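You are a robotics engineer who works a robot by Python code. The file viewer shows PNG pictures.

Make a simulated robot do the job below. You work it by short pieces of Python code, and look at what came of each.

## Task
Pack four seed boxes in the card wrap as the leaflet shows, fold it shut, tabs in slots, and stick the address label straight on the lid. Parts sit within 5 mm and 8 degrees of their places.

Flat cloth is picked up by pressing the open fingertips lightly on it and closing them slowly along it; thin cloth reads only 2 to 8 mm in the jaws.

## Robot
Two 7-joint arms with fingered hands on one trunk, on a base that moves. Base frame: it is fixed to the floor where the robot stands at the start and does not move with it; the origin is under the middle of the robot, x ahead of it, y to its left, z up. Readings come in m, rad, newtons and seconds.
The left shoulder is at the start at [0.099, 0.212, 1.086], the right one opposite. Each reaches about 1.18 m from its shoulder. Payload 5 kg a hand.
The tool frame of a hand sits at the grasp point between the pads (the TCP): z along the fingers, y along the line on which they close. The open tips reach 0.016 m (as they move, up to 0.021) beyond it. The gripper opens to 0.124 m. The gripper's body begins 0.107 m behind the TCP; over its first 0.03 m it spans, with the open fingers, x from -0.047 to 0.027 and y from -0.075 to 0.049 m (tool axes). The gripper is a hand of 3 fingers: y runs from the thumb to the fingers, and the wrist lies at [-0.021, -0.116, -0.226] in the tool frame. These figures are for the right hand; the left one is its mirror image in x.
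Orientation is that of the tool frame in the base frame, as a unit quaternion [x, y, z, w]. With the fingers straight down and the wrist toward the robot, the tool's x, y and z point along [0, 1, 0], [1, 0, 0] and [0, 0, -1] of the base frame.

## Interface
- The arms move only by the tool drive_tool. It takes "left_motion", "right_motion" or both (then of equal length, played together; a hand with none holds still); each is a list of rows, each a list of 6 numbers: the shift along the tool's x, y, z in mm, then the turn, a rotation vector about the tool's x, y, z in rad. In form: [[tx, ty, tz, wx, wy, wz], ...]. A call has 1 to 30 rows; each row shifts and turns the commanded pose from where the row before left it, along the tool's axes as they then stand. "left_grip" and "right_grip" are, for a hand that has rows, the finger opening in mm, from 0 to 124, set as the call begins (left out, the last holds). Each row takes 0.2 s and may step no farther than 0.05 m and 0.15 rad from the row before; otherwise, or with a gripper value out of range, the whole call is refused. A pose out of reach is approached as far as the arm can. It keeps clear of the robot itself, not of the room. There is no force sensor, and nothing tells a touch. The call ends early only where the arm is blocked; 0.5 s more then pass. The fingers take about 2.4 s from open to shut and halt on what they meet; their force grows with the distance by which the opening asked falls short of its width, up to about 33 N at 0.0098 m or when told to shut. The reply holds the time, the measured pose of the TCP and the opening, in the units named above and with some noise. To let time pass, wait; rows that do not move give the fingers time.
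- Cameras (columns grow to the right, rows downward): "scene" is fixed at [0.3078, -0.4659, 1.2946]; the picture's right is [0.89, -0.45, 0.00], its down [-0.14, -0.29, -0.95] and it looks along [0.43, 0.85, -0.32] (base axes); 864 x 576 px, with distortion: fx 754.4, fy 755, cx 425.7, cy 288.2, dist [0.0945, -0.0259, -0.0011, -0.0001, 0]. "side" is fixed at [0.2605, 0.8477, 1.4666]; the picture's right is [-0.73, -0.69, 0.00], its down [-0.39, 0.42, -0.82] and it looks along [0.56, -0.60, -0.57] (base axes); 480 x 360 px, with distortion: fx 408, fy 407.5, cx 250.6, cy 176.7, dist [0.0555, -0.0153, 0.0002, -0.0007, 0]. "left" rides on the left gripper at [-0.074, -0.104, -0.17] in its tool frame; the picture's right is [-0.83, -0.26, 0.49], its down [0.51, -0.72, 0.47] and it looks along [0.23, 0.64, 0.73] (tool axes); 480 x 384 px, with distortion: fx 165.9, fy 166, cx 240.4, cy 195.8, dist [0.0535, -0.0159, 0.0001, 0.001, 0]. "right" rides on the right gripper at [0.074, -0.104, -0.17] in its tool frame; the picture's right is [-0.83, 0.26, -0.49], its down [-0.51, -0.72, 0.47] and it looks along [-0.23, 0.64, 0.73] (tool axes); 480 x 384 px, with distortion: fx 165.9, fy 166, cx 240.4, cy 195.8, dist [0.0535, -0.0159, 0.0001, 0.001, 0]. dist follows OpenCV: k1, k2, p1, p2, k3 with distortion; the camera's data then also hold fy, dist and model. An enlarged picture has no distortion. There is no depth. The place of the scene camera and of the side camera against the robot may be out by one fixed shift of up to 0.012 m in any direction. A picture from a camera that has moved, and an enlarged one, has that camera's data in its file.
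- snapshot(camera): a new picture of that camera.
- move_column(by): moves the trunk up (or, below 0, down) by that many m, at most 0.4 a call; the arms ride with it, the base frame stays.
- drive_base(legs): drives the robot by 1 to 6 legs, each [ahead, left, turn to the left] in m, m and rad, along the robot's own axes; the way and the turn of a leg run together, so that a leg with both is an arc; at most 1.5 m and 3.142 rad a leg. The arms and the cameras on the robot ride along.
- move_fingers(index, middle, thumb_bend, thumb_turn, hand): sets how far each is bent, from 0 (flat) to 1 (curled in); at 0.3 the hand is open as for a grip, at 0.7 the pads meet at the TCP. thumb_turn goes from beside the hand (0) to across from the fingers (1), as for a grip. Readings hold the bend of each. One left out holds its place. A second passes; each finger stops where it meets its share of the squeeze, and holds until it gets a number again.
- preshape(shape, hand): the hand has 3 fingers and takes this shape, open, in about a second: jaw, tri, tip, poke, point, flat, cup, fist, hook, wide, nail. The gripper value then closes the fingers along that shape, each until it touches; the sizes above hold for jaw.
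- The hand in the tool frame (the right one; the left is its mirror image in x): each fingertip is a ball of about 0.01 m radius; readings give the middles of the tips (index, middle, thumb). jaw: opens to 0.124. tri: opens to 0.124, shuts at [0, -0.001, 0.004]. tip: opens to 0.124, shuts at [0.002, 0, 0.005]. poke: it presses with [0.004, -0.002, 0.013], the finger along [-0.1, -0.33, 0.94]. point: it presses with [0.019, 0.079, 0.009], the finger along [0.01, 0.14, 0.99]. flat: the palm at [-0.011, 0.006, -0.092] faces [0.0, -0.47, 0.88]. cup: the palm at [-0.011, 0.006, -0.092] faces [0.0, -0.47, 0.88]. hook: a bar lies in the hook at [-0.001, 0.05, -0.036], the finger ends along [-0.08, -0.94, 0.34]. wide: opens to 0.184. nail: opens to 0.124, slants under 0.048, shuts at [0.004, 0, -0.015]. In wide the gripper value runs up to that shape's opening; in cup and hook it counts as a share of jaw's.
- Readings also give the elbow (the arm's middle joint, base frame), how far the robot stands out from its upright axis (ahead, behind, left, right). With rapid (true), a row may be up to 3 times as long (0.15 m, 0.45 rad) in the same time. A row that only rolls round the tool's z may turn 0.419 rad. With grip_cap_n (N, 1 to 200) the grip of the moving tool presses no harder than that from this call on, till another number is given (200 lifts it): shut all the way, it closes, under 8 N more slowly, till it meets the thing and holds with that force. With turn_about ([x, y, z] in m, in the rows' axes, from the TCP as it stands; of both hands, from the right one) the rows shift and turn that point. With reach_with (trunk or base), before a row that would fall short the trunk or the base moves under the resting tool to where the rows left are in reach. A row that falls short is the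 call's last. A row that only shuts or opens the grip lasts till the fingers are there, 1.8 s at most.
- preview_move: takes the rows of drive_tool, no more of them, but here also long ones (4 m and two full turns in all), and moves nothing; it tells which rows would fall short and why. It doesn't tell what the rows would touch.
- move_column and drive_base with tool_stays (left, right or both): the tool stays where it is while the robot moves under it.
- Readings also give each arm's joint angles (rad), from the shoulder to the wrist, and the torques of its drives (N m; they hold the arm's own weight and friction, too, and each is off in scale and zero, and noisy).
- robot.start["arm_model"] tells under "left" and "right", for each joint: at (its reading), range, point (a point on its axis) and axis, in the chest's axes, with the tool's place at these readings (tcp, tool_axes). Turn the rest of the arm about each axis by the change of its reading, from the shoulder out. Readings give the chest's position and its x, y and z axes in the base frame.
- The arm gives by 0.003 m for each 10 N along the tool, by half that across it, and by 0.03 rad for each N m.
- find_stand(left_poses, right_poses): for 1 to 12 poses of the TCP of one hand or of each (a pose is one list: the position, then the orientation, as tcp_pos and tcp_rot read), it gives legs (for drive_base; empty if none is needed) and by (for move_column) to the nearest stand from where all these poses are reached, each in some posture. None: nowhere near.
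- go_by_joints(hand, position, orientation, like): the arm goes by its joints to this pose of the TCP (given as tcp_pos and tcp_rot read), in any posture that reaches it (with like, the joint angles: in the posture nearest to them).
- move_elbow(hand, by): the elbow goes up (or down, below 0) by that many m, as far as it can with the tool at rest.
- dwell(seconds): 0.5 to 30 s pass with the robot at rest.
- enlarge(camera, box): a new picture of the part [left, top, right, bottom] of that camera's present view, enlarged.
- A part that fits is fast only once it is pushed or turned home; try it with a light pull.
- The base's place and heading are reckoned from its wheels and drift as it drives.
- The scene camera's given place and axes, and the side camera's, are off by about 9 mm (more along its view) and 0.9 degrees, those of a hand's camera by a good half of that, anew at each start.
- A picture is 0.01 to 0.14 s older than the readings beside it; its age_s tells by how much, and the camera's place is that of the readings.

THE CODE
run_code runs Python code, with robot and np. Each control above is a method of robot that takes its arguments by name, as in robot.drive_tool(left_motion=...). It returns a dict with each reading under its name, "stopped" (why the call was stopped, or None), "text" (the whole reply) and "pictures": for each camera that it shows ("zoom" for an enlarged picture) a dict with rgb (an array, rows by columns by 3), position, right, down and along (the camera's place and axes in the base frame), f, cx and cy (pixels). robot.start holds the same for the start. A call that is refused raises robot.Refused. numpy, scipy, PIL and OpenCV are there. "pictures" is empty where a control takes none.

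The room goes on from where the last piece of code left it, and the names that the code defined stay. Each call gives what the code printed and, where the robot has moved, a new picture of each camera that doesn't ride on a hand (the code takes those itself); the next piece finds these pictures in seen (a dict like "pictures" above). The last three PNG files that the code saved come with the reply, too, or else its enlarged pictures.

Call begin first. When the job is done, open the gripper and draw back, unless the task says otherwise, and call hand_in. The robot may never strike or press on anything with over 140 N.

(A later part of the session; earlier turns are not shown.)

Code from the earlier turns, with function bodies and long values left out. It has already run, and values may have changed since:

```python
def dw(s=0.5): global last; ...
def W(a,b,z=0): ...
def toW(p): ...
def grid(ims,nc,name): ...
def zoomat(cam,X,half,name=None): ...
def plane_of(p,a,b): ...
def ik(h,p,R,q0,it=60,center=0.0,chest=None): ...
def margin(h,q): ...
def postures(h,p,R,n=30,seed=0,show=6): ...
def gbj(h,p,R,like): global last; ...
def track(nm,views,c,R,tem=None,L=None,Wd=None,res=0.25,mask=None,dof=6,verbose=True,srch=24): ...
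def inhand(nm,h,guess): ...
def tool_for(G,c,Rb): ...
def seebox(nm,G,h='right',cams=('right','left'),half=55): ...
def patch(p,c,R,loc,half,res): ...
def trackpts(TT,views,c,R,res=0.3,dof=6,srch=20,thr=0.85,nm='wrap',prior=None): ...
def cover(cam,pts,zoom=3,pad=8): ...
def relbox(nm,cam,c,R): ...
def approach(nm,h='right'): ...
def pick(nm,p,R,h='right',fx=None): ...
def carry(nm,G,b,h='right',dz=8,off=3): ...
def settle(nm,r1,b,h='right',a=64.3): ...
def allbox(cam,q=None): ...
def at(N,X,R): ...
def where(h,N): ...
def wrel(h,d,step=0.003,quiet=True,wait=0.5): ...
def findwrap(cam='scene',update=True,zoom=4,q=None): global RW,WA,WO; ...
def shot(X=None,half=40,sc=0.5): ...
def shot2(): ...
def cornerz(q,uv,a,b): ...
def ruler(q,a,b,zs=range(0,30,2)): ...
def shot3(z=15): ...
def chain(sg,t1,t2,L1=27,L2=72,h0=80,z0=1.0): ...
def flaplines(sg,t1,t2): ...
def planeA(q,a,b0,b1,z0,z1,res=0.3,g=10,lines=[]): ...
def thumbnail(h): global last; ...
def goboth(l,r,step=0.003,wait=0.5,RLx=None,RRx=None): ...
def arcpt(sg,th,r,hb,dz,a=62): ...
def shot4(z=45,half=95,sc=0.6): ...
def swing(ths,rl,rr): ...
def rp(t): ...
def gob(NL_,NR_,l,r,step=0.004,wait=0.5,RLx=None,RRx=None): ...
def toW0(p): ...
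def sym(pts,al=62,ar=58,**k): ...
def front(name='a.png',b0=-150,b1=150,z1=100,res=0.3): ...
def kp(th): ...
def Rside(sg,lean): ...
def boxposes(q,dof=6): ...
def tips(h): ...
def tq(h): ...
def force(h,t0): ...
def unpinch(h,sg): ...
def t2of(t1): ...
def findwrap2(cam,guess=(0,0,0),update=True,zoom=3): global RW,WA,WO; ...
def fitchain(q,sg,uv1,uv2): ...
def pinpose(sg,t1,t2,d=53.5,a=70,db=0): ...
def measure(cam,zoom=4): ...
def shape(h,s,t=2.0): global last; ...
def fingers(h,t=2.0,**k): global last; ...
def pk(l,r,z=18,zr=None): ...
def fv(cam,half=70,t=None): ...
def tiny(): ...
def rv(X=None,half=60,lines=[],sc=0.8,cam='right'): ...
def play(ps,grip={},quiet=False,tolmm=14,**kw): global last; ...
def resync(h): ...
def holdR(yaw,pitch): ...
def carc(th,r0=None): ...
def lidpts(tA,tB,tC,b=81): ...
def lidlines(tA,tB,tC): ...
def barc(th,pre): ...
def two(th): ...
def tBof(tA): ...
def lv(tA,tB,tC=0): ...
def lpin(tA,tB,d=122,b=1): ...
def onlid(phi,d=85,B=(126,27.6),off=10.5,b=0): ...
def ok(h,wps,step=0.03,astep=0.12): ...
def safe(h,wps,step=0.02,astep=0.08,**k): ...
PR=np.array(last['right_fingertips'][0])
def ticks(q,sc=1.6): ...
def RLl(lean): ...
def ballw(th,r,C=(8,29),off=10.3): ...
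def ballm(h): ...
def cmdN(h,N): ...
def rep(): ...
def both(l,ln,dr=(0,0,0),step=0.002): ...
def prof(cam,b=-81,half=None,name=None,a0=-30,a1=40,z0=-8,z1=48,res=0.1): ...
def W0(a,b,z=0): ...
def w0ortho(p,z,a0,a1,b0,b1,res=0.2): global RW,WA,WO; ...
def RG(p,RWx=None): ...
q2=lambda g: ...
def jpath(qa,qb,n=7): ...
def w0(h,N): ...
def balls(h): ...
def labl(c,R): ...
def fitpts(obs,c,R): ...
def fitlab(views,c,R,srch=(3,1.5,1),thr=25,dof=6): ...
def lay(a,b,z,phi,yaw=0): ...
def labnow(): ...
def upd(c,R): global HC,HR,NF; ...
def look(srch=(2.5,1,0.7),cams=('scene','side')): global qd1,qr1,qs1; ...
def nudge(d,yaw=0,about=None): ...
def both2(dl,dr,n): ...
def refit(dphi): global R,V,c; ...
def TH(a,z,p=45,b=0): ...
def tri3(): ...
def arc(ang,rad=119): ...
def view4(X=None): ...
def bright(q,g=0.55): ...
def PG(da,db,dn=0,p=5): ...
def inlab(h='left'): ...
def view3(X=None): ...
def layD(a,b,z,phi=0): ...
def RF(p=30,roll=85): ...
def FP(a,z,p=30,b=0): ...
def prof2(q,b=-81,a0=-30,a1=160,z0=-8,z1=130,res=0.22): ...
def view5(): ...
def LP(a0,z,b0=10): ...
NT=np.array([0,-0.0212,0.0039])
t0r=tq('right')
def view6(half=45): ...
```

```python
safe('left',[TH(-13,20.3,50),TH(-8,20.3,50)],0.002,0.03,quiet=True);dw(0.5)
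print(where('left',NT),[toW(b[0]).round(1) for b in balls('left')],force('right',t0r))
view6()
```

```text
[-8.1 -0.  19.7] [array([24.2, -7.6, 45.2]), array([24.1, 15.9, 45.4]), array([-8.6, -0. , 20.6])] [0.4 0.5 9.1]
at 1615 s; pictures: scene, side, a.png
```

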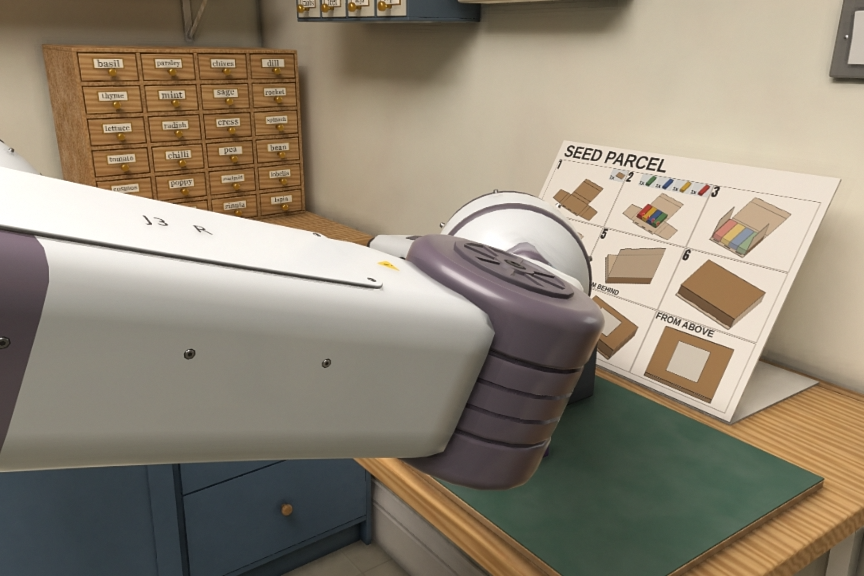

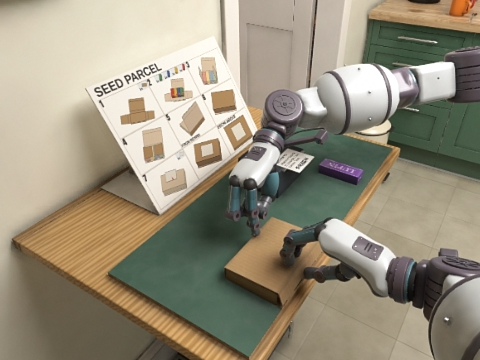

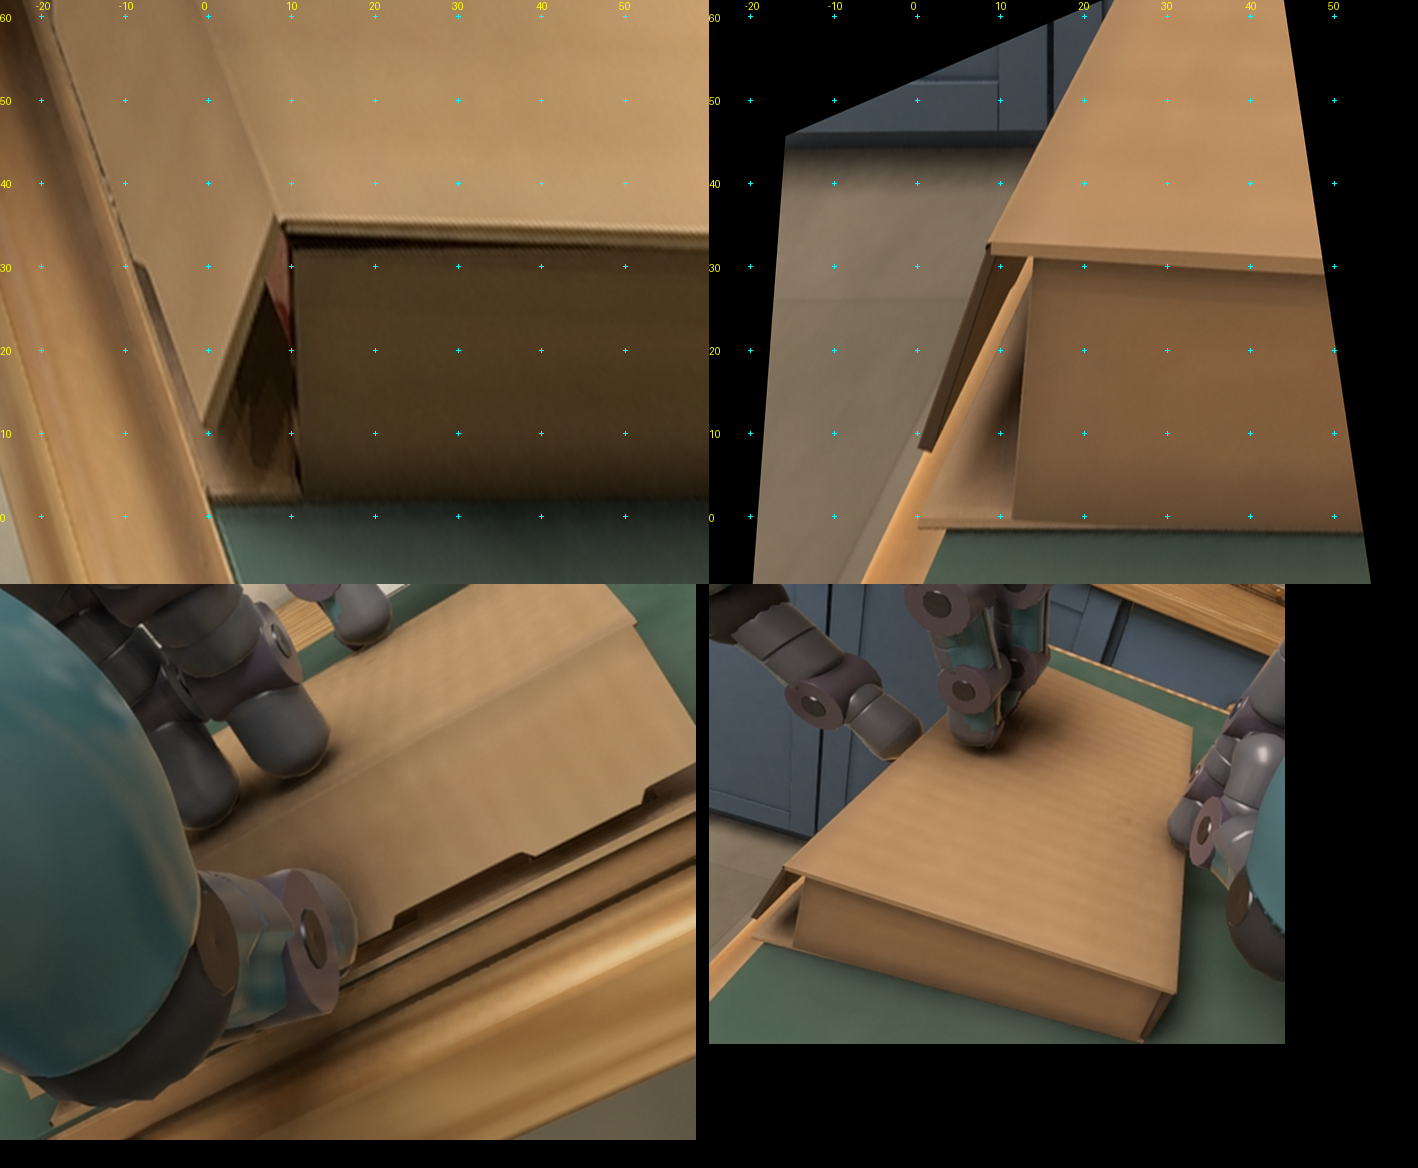

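```python
safe('left',[TH(-5,20,50)],0.0015,0.03,quiet=True);dw(0.5)
print(where('left',NT),force('right',t0r))
view6()
```

```text
[-4.8  0.3 22.1] [ 0.6 -0.   9.6]
at 1617 s; pictures: scene, side, a.png
```

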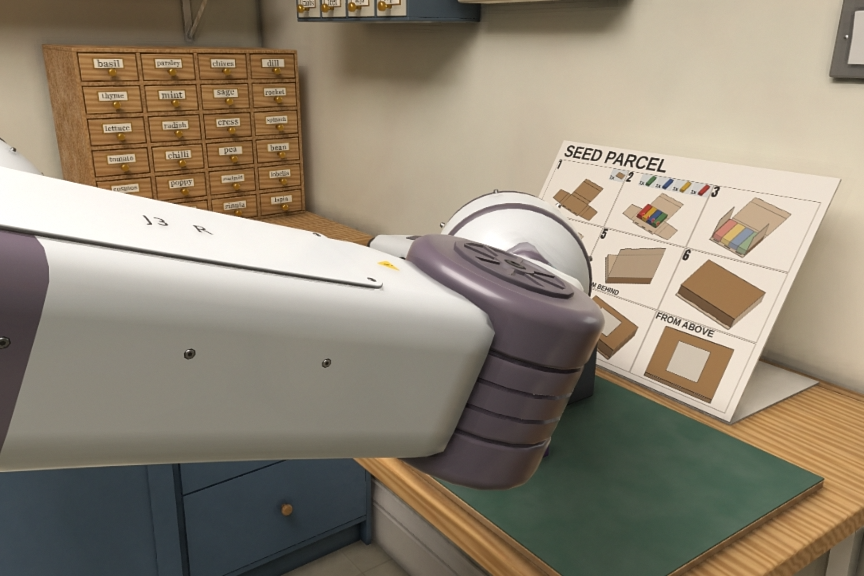

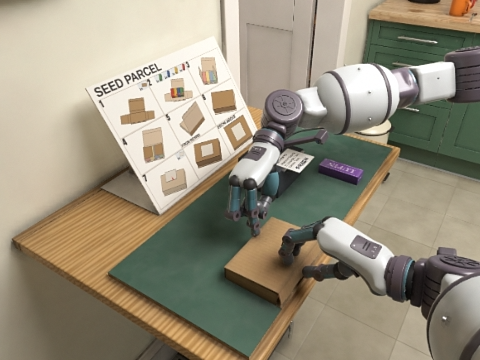

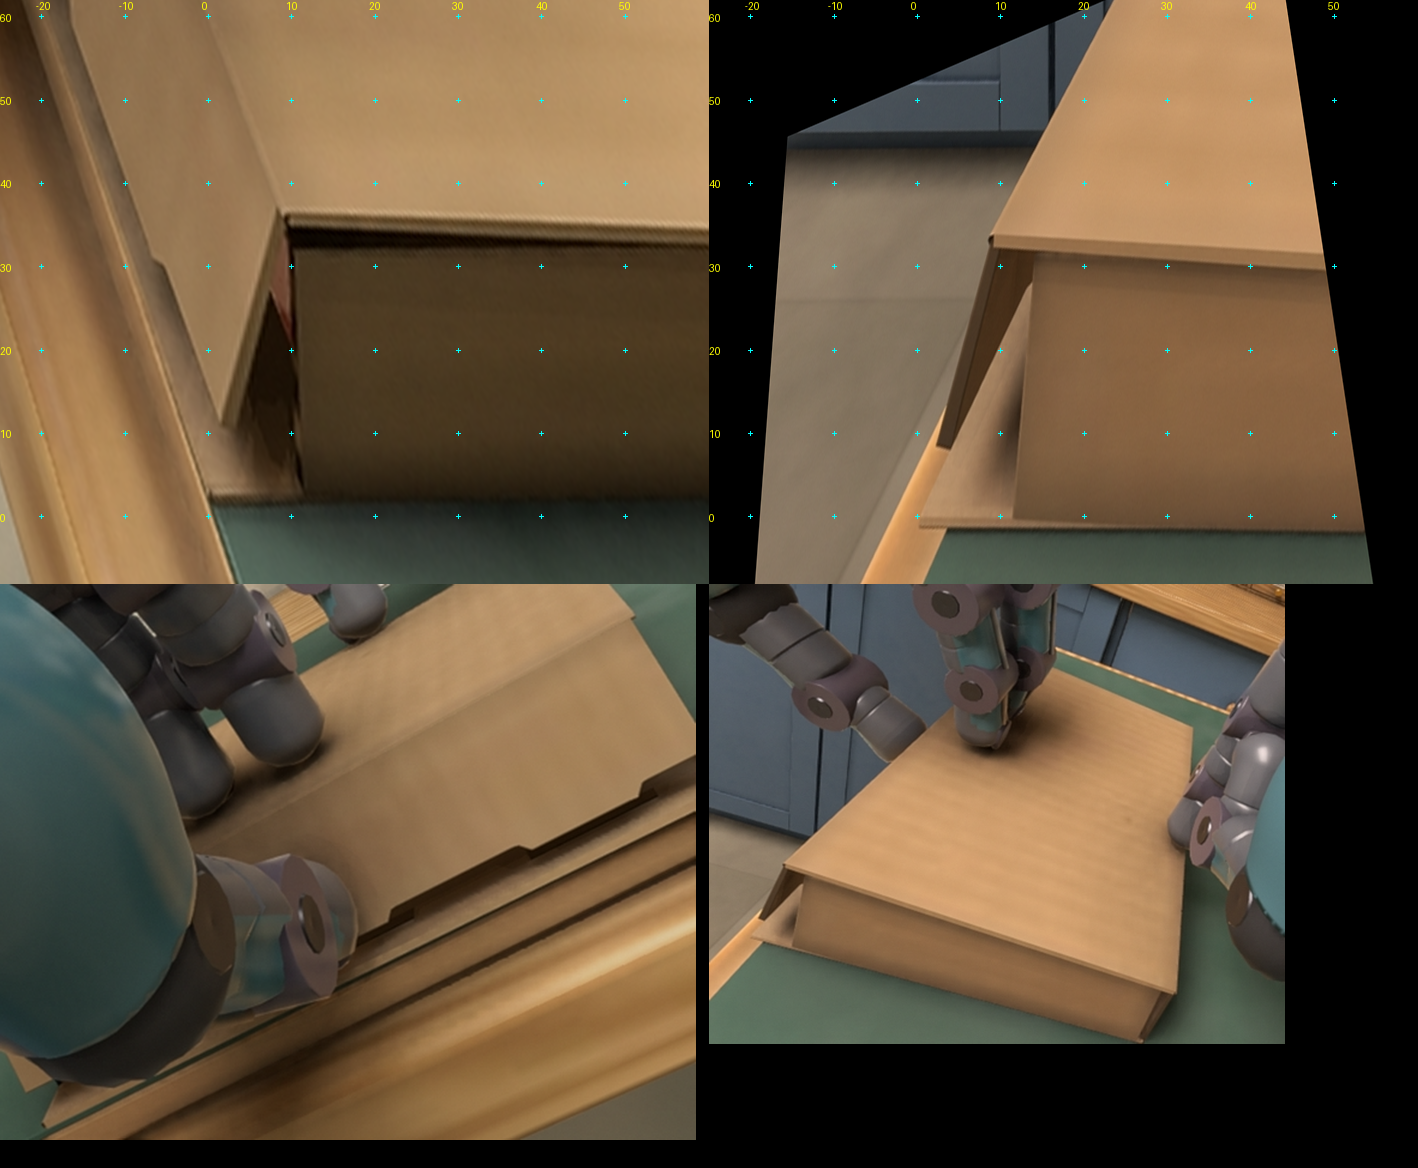

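```python
safe('left',[TH(-2.6,18,50)],0.001,0.03,quiet=True);dw(0.5)
print(where('left',NT),force('right',t0r))
view6()
```

```text
[-3.4 -1.2 16.7] [ 0.8 -1.1  9.9]
at 1619 s; pictures: scene, side, a.png
```

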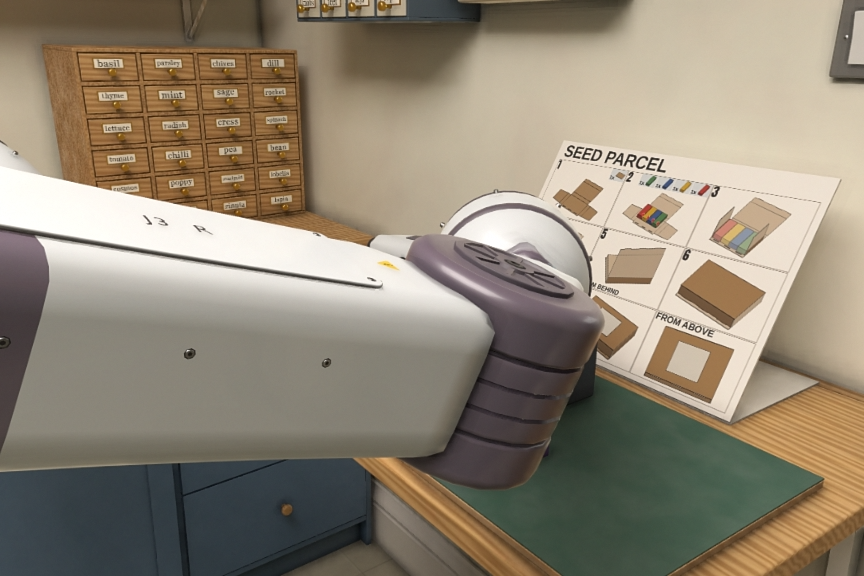

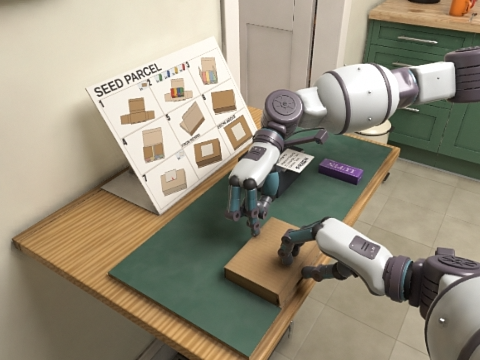

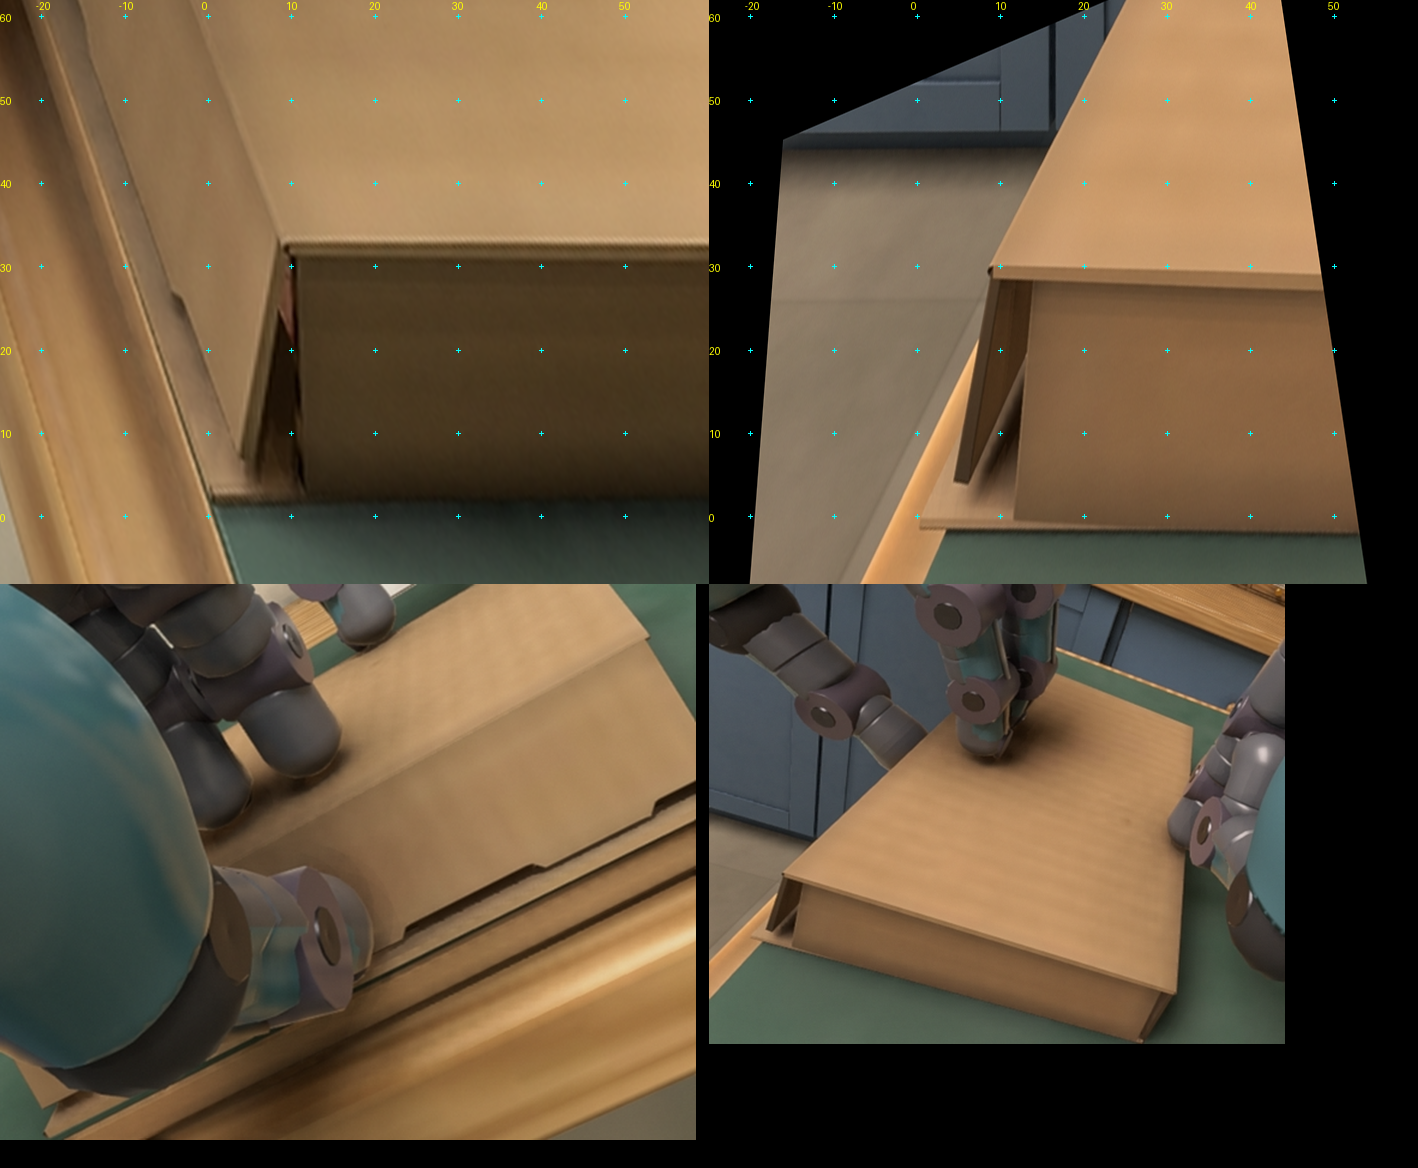

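```python
safe('left',[TH(-0.6,18.2,50)],0.001,0.03,quiet=True);dw(0.5)
print(where('left',NT),force('right',t0r))
view6()
```

```text
[-0.4 -1.4 20.4] [3.1 1.  8. ]
at 1620 s; pictures: scene, side, a.png
```

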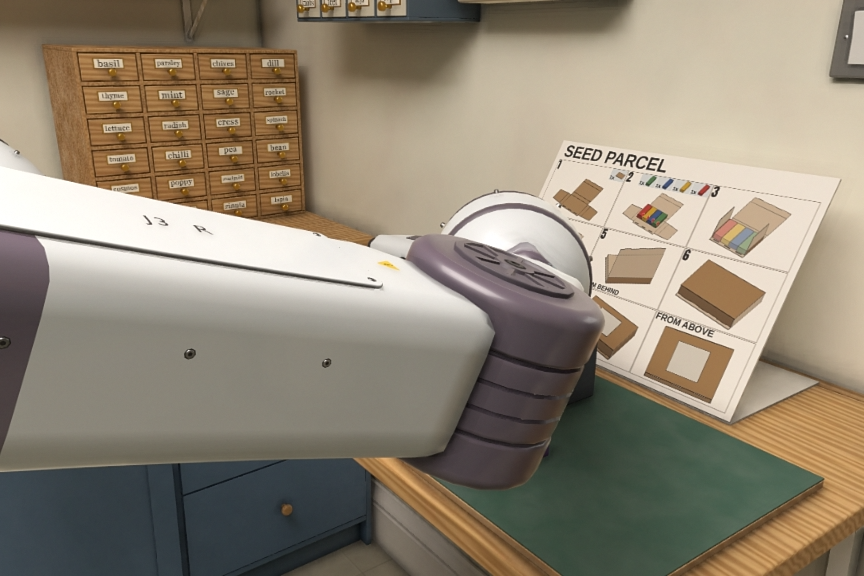

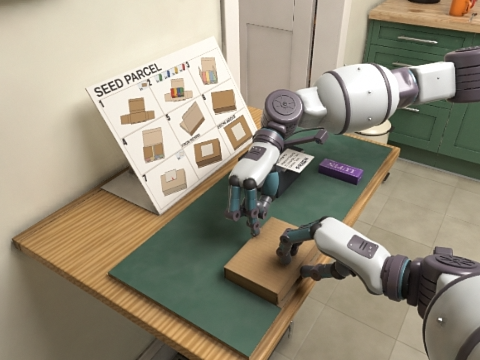

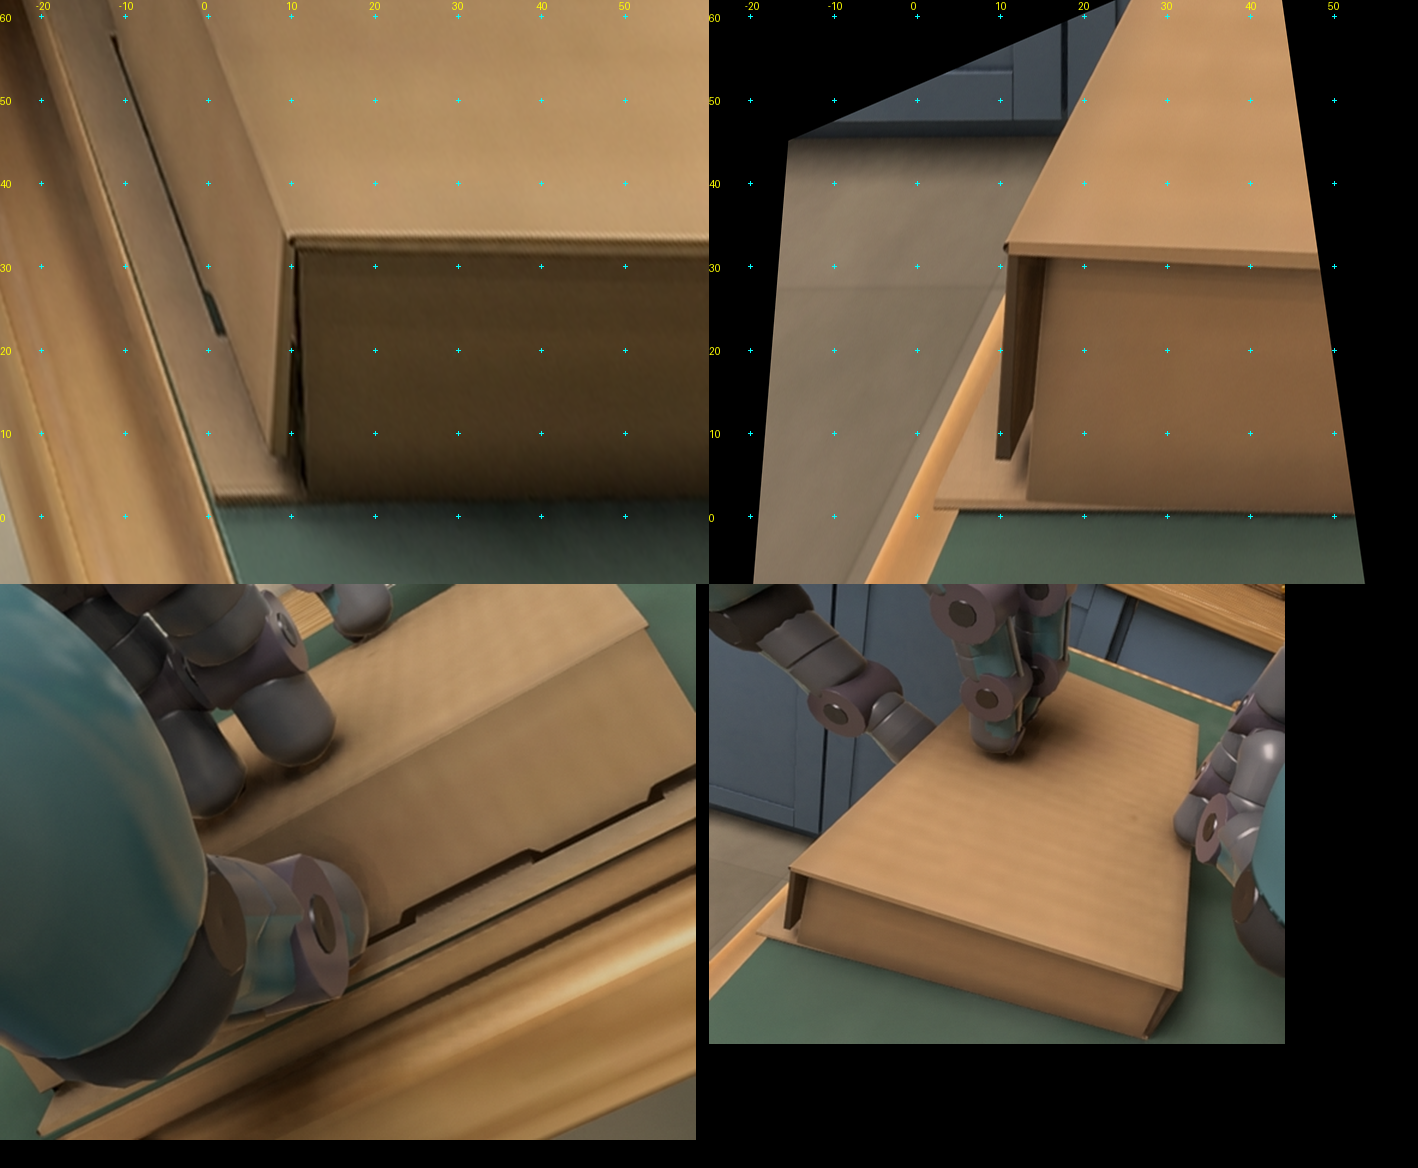

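```python
t0l=tq('left')
safe('left',[TH(-0.2,17.2,50),TH(-0.2,15,50)],0.001,0.03,quiet=True);dw(0.5)
print(where('left',NT),force('right',t0r),force('left',t0l))
view6()
```

```text
[-0.9 -1.4 15.3] [3.3 1.3 8.1] [ 0.7 -0.8  3. ]
at 1622 s; pictures: scene, side, a.png
```

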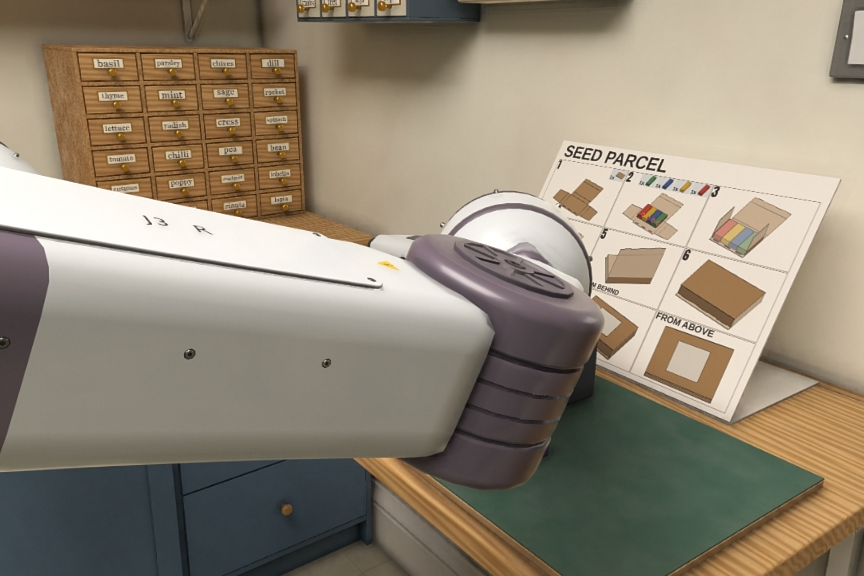

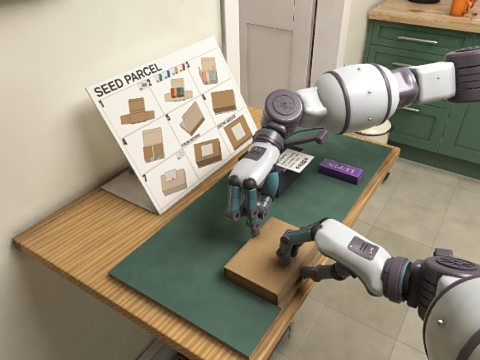

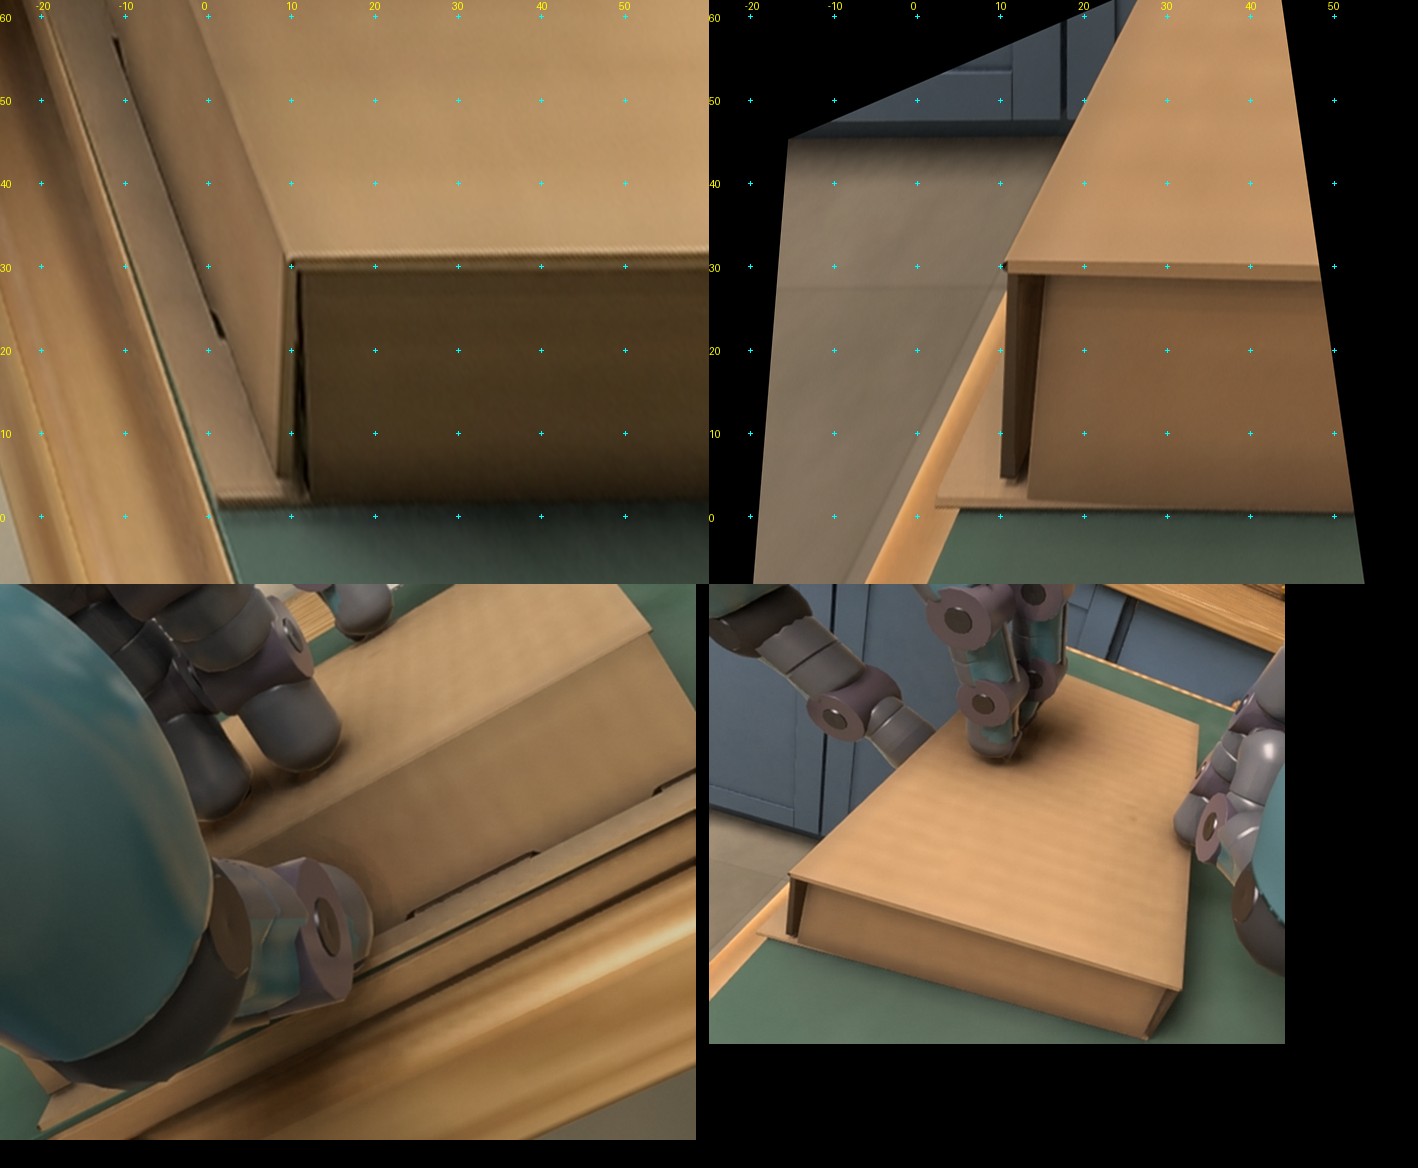

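```python
safe('left',[TH(-0.6,13.3,50)],0.001,0.03,quiet=True);dw(0.6)
print(where('left',NT),force('right',t0r),force('left',t0l))
safe('left',[TH(-7,13.6,50)],0.001,0.03,quiet=True);dw(0.6)
print(where('left',NT),force('right',t0r),force('left',t0l))
view6()
```

```text
[-1.3 -0.8 15.8] [2.6 0.4 8.8] [0.5 1.3 7. ]
[-5.  -1.1 17.2] [ 0.5 -0.4  9.2] [5.3 0.7 7.3]
at 1626 s; pictures: scene, side, a.png
```

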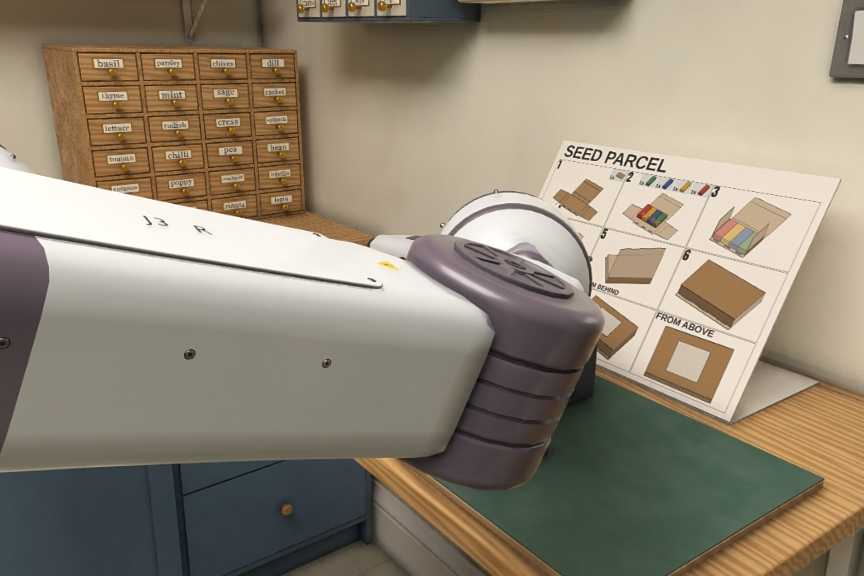

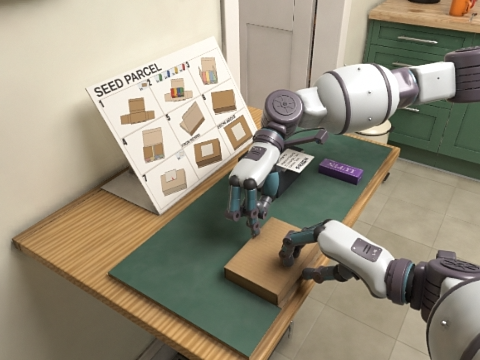

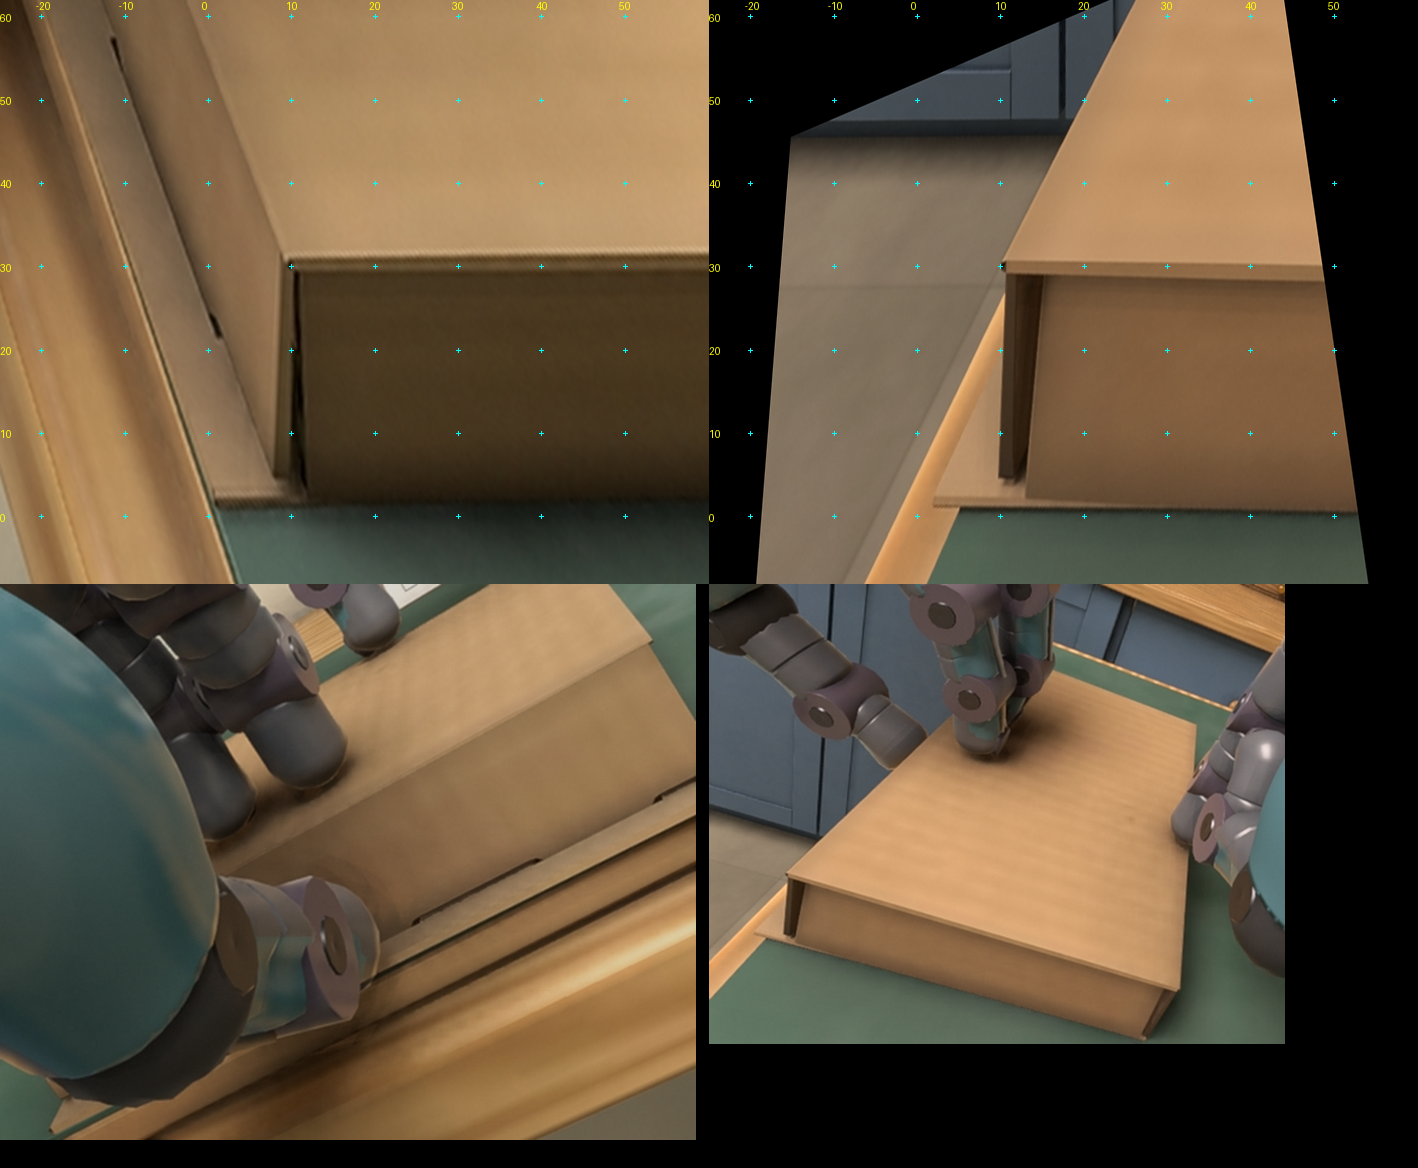

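```python
safe('left',[TH(-6,17,50),TH(-7.5,24,50)],0.001,0.03,quiet=True);dw(1)
print(where('left',NT),force('left',t0l))
wrel('right',[0,0,9],step=0.0015);print(where('right',PR),force('right',t0r))
dw(15)
view6()
```

```text
[-7.5 -0.7 23.7] [ 2.9 -0.2  0.5]
[121.8  -8.9  46. ] [ 0.9  0.  -0.2]
at 1647 s; pictures: scene, side, a.png
```

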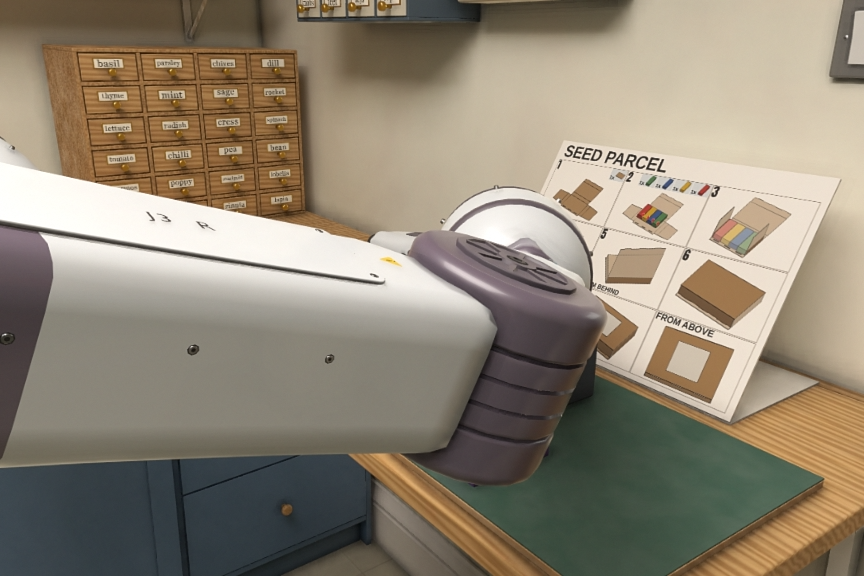

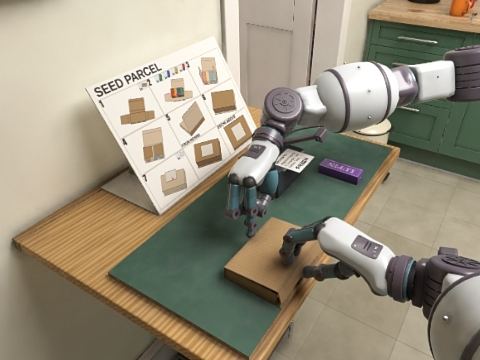

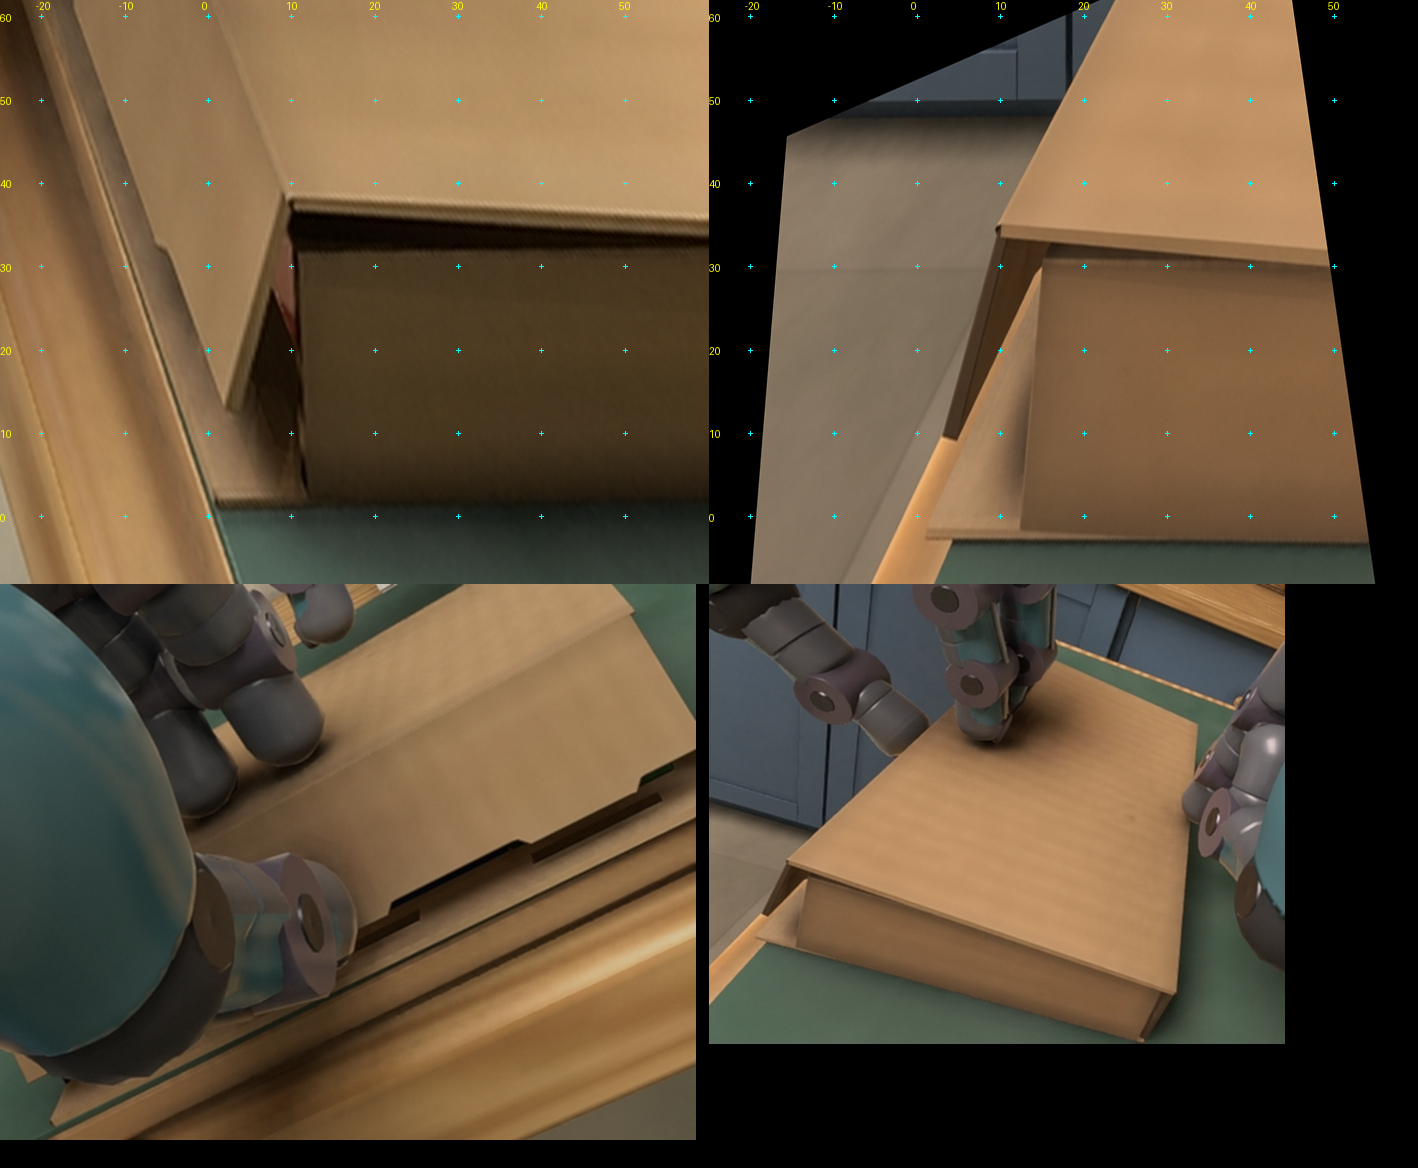

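```python
safe('left',[TH(-11,24,50)],0.002,0.03,quiet=True);dw(0.6)
qa=zoomat('side',W(20,81,25),45);A=prof2(qa,b=81,a0=-15,a1=40,z0=-5,z1=50,res=0.08)
dw(30)
qb=zoomat('side',W(20,81,25),45);B=prof2(qb,b=81,a0=-15,a1=40,z0=-5,z1=50,res=0.08)
grid([A,B],2,'a.png')
```

```text
at 1679 s; pictures: scene, side, a.png
```

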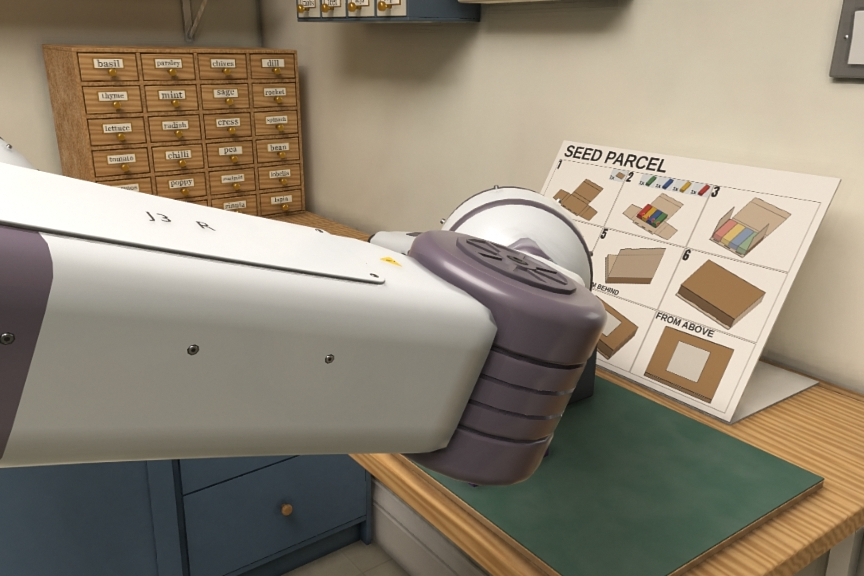

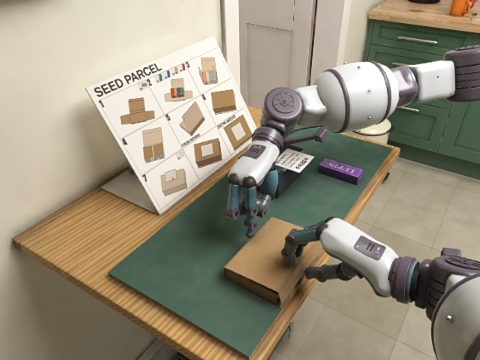

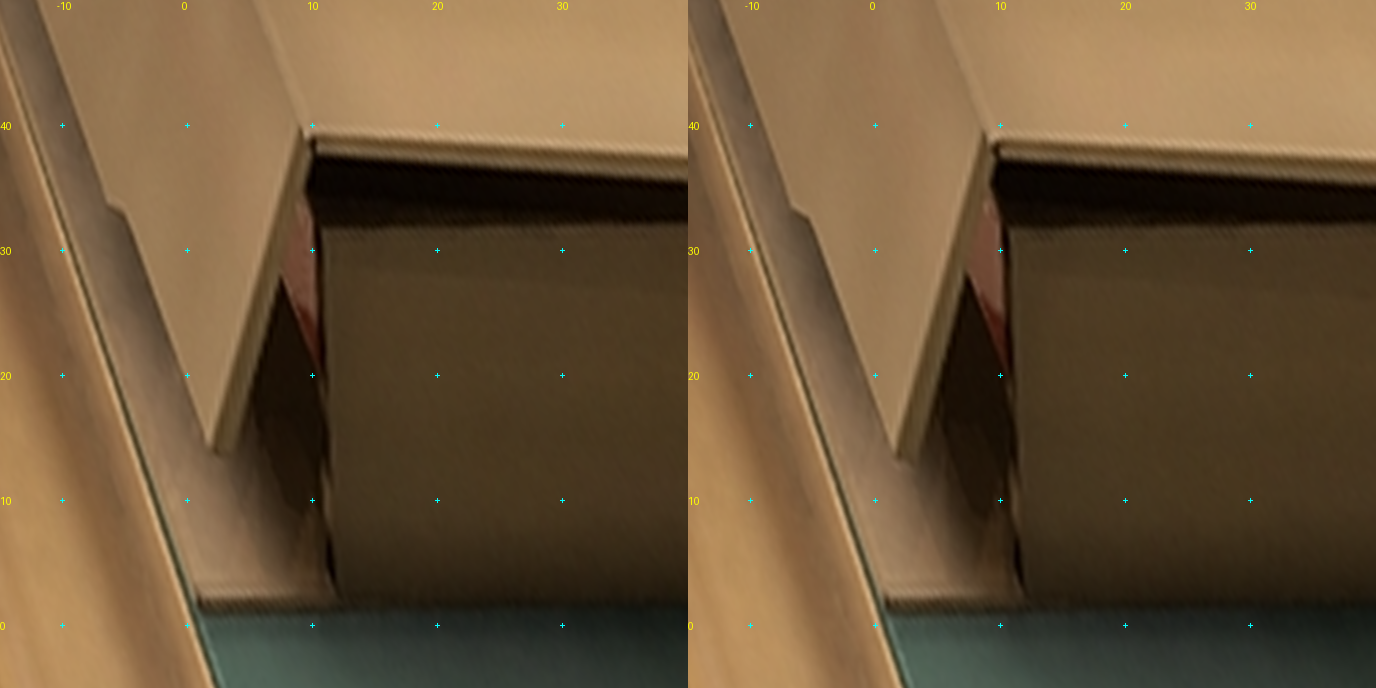

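```python
dw(0.5);t0r=tq('right')
wrel('right',[0,0,-5],step=0.002)
for i in range(8):
    wrel('right',[0,0,-1.2],wait=0.5);f=force('right',t0r);print(where('right',PR),f)
    if abs(f[2])>8: break
safe('left',[TH(-8,19,50),TH(-2.6,18.2,50),TH(-0.6,18.2,50)],0.0015,0.03,quiet=True);dw(0.5)
print(where('left',NT),force('right',t0r))
def view7(half=45):
    qd=zoomat('side',W(20,81,25),half)
    qr=zoomat('right',W(15,-81,20),half)
    return grid([prof2(qd,b=81,a0=-10,a1=30,z0=-5,z1=45,res=0.09),prof2(qr,b=-81,a0=-10,a1=30,z0=-5,z1=45,res=0.09),rv(W(8,-30,12),45,[],1.45,'left')],3,'a.png')
view7()
```

```text
[120.6  -9.6  41.2] [1.6 0.8 1.5]
[120.5 -10.   40.8] [2.5 2.  1.7]
[120.2  -9.3  38.7] [1.7 1.1 3.4]
[120.1  -9.6  38.4] [1.6 0.1 6.9]
[120.2  -9.7  38.2] [ 1.7 -0.5 10.5]
[-1.2 -0.7 18.1] [ 1.9 -2.1  9.3]
at 1691 s; pictures: scene, side
```

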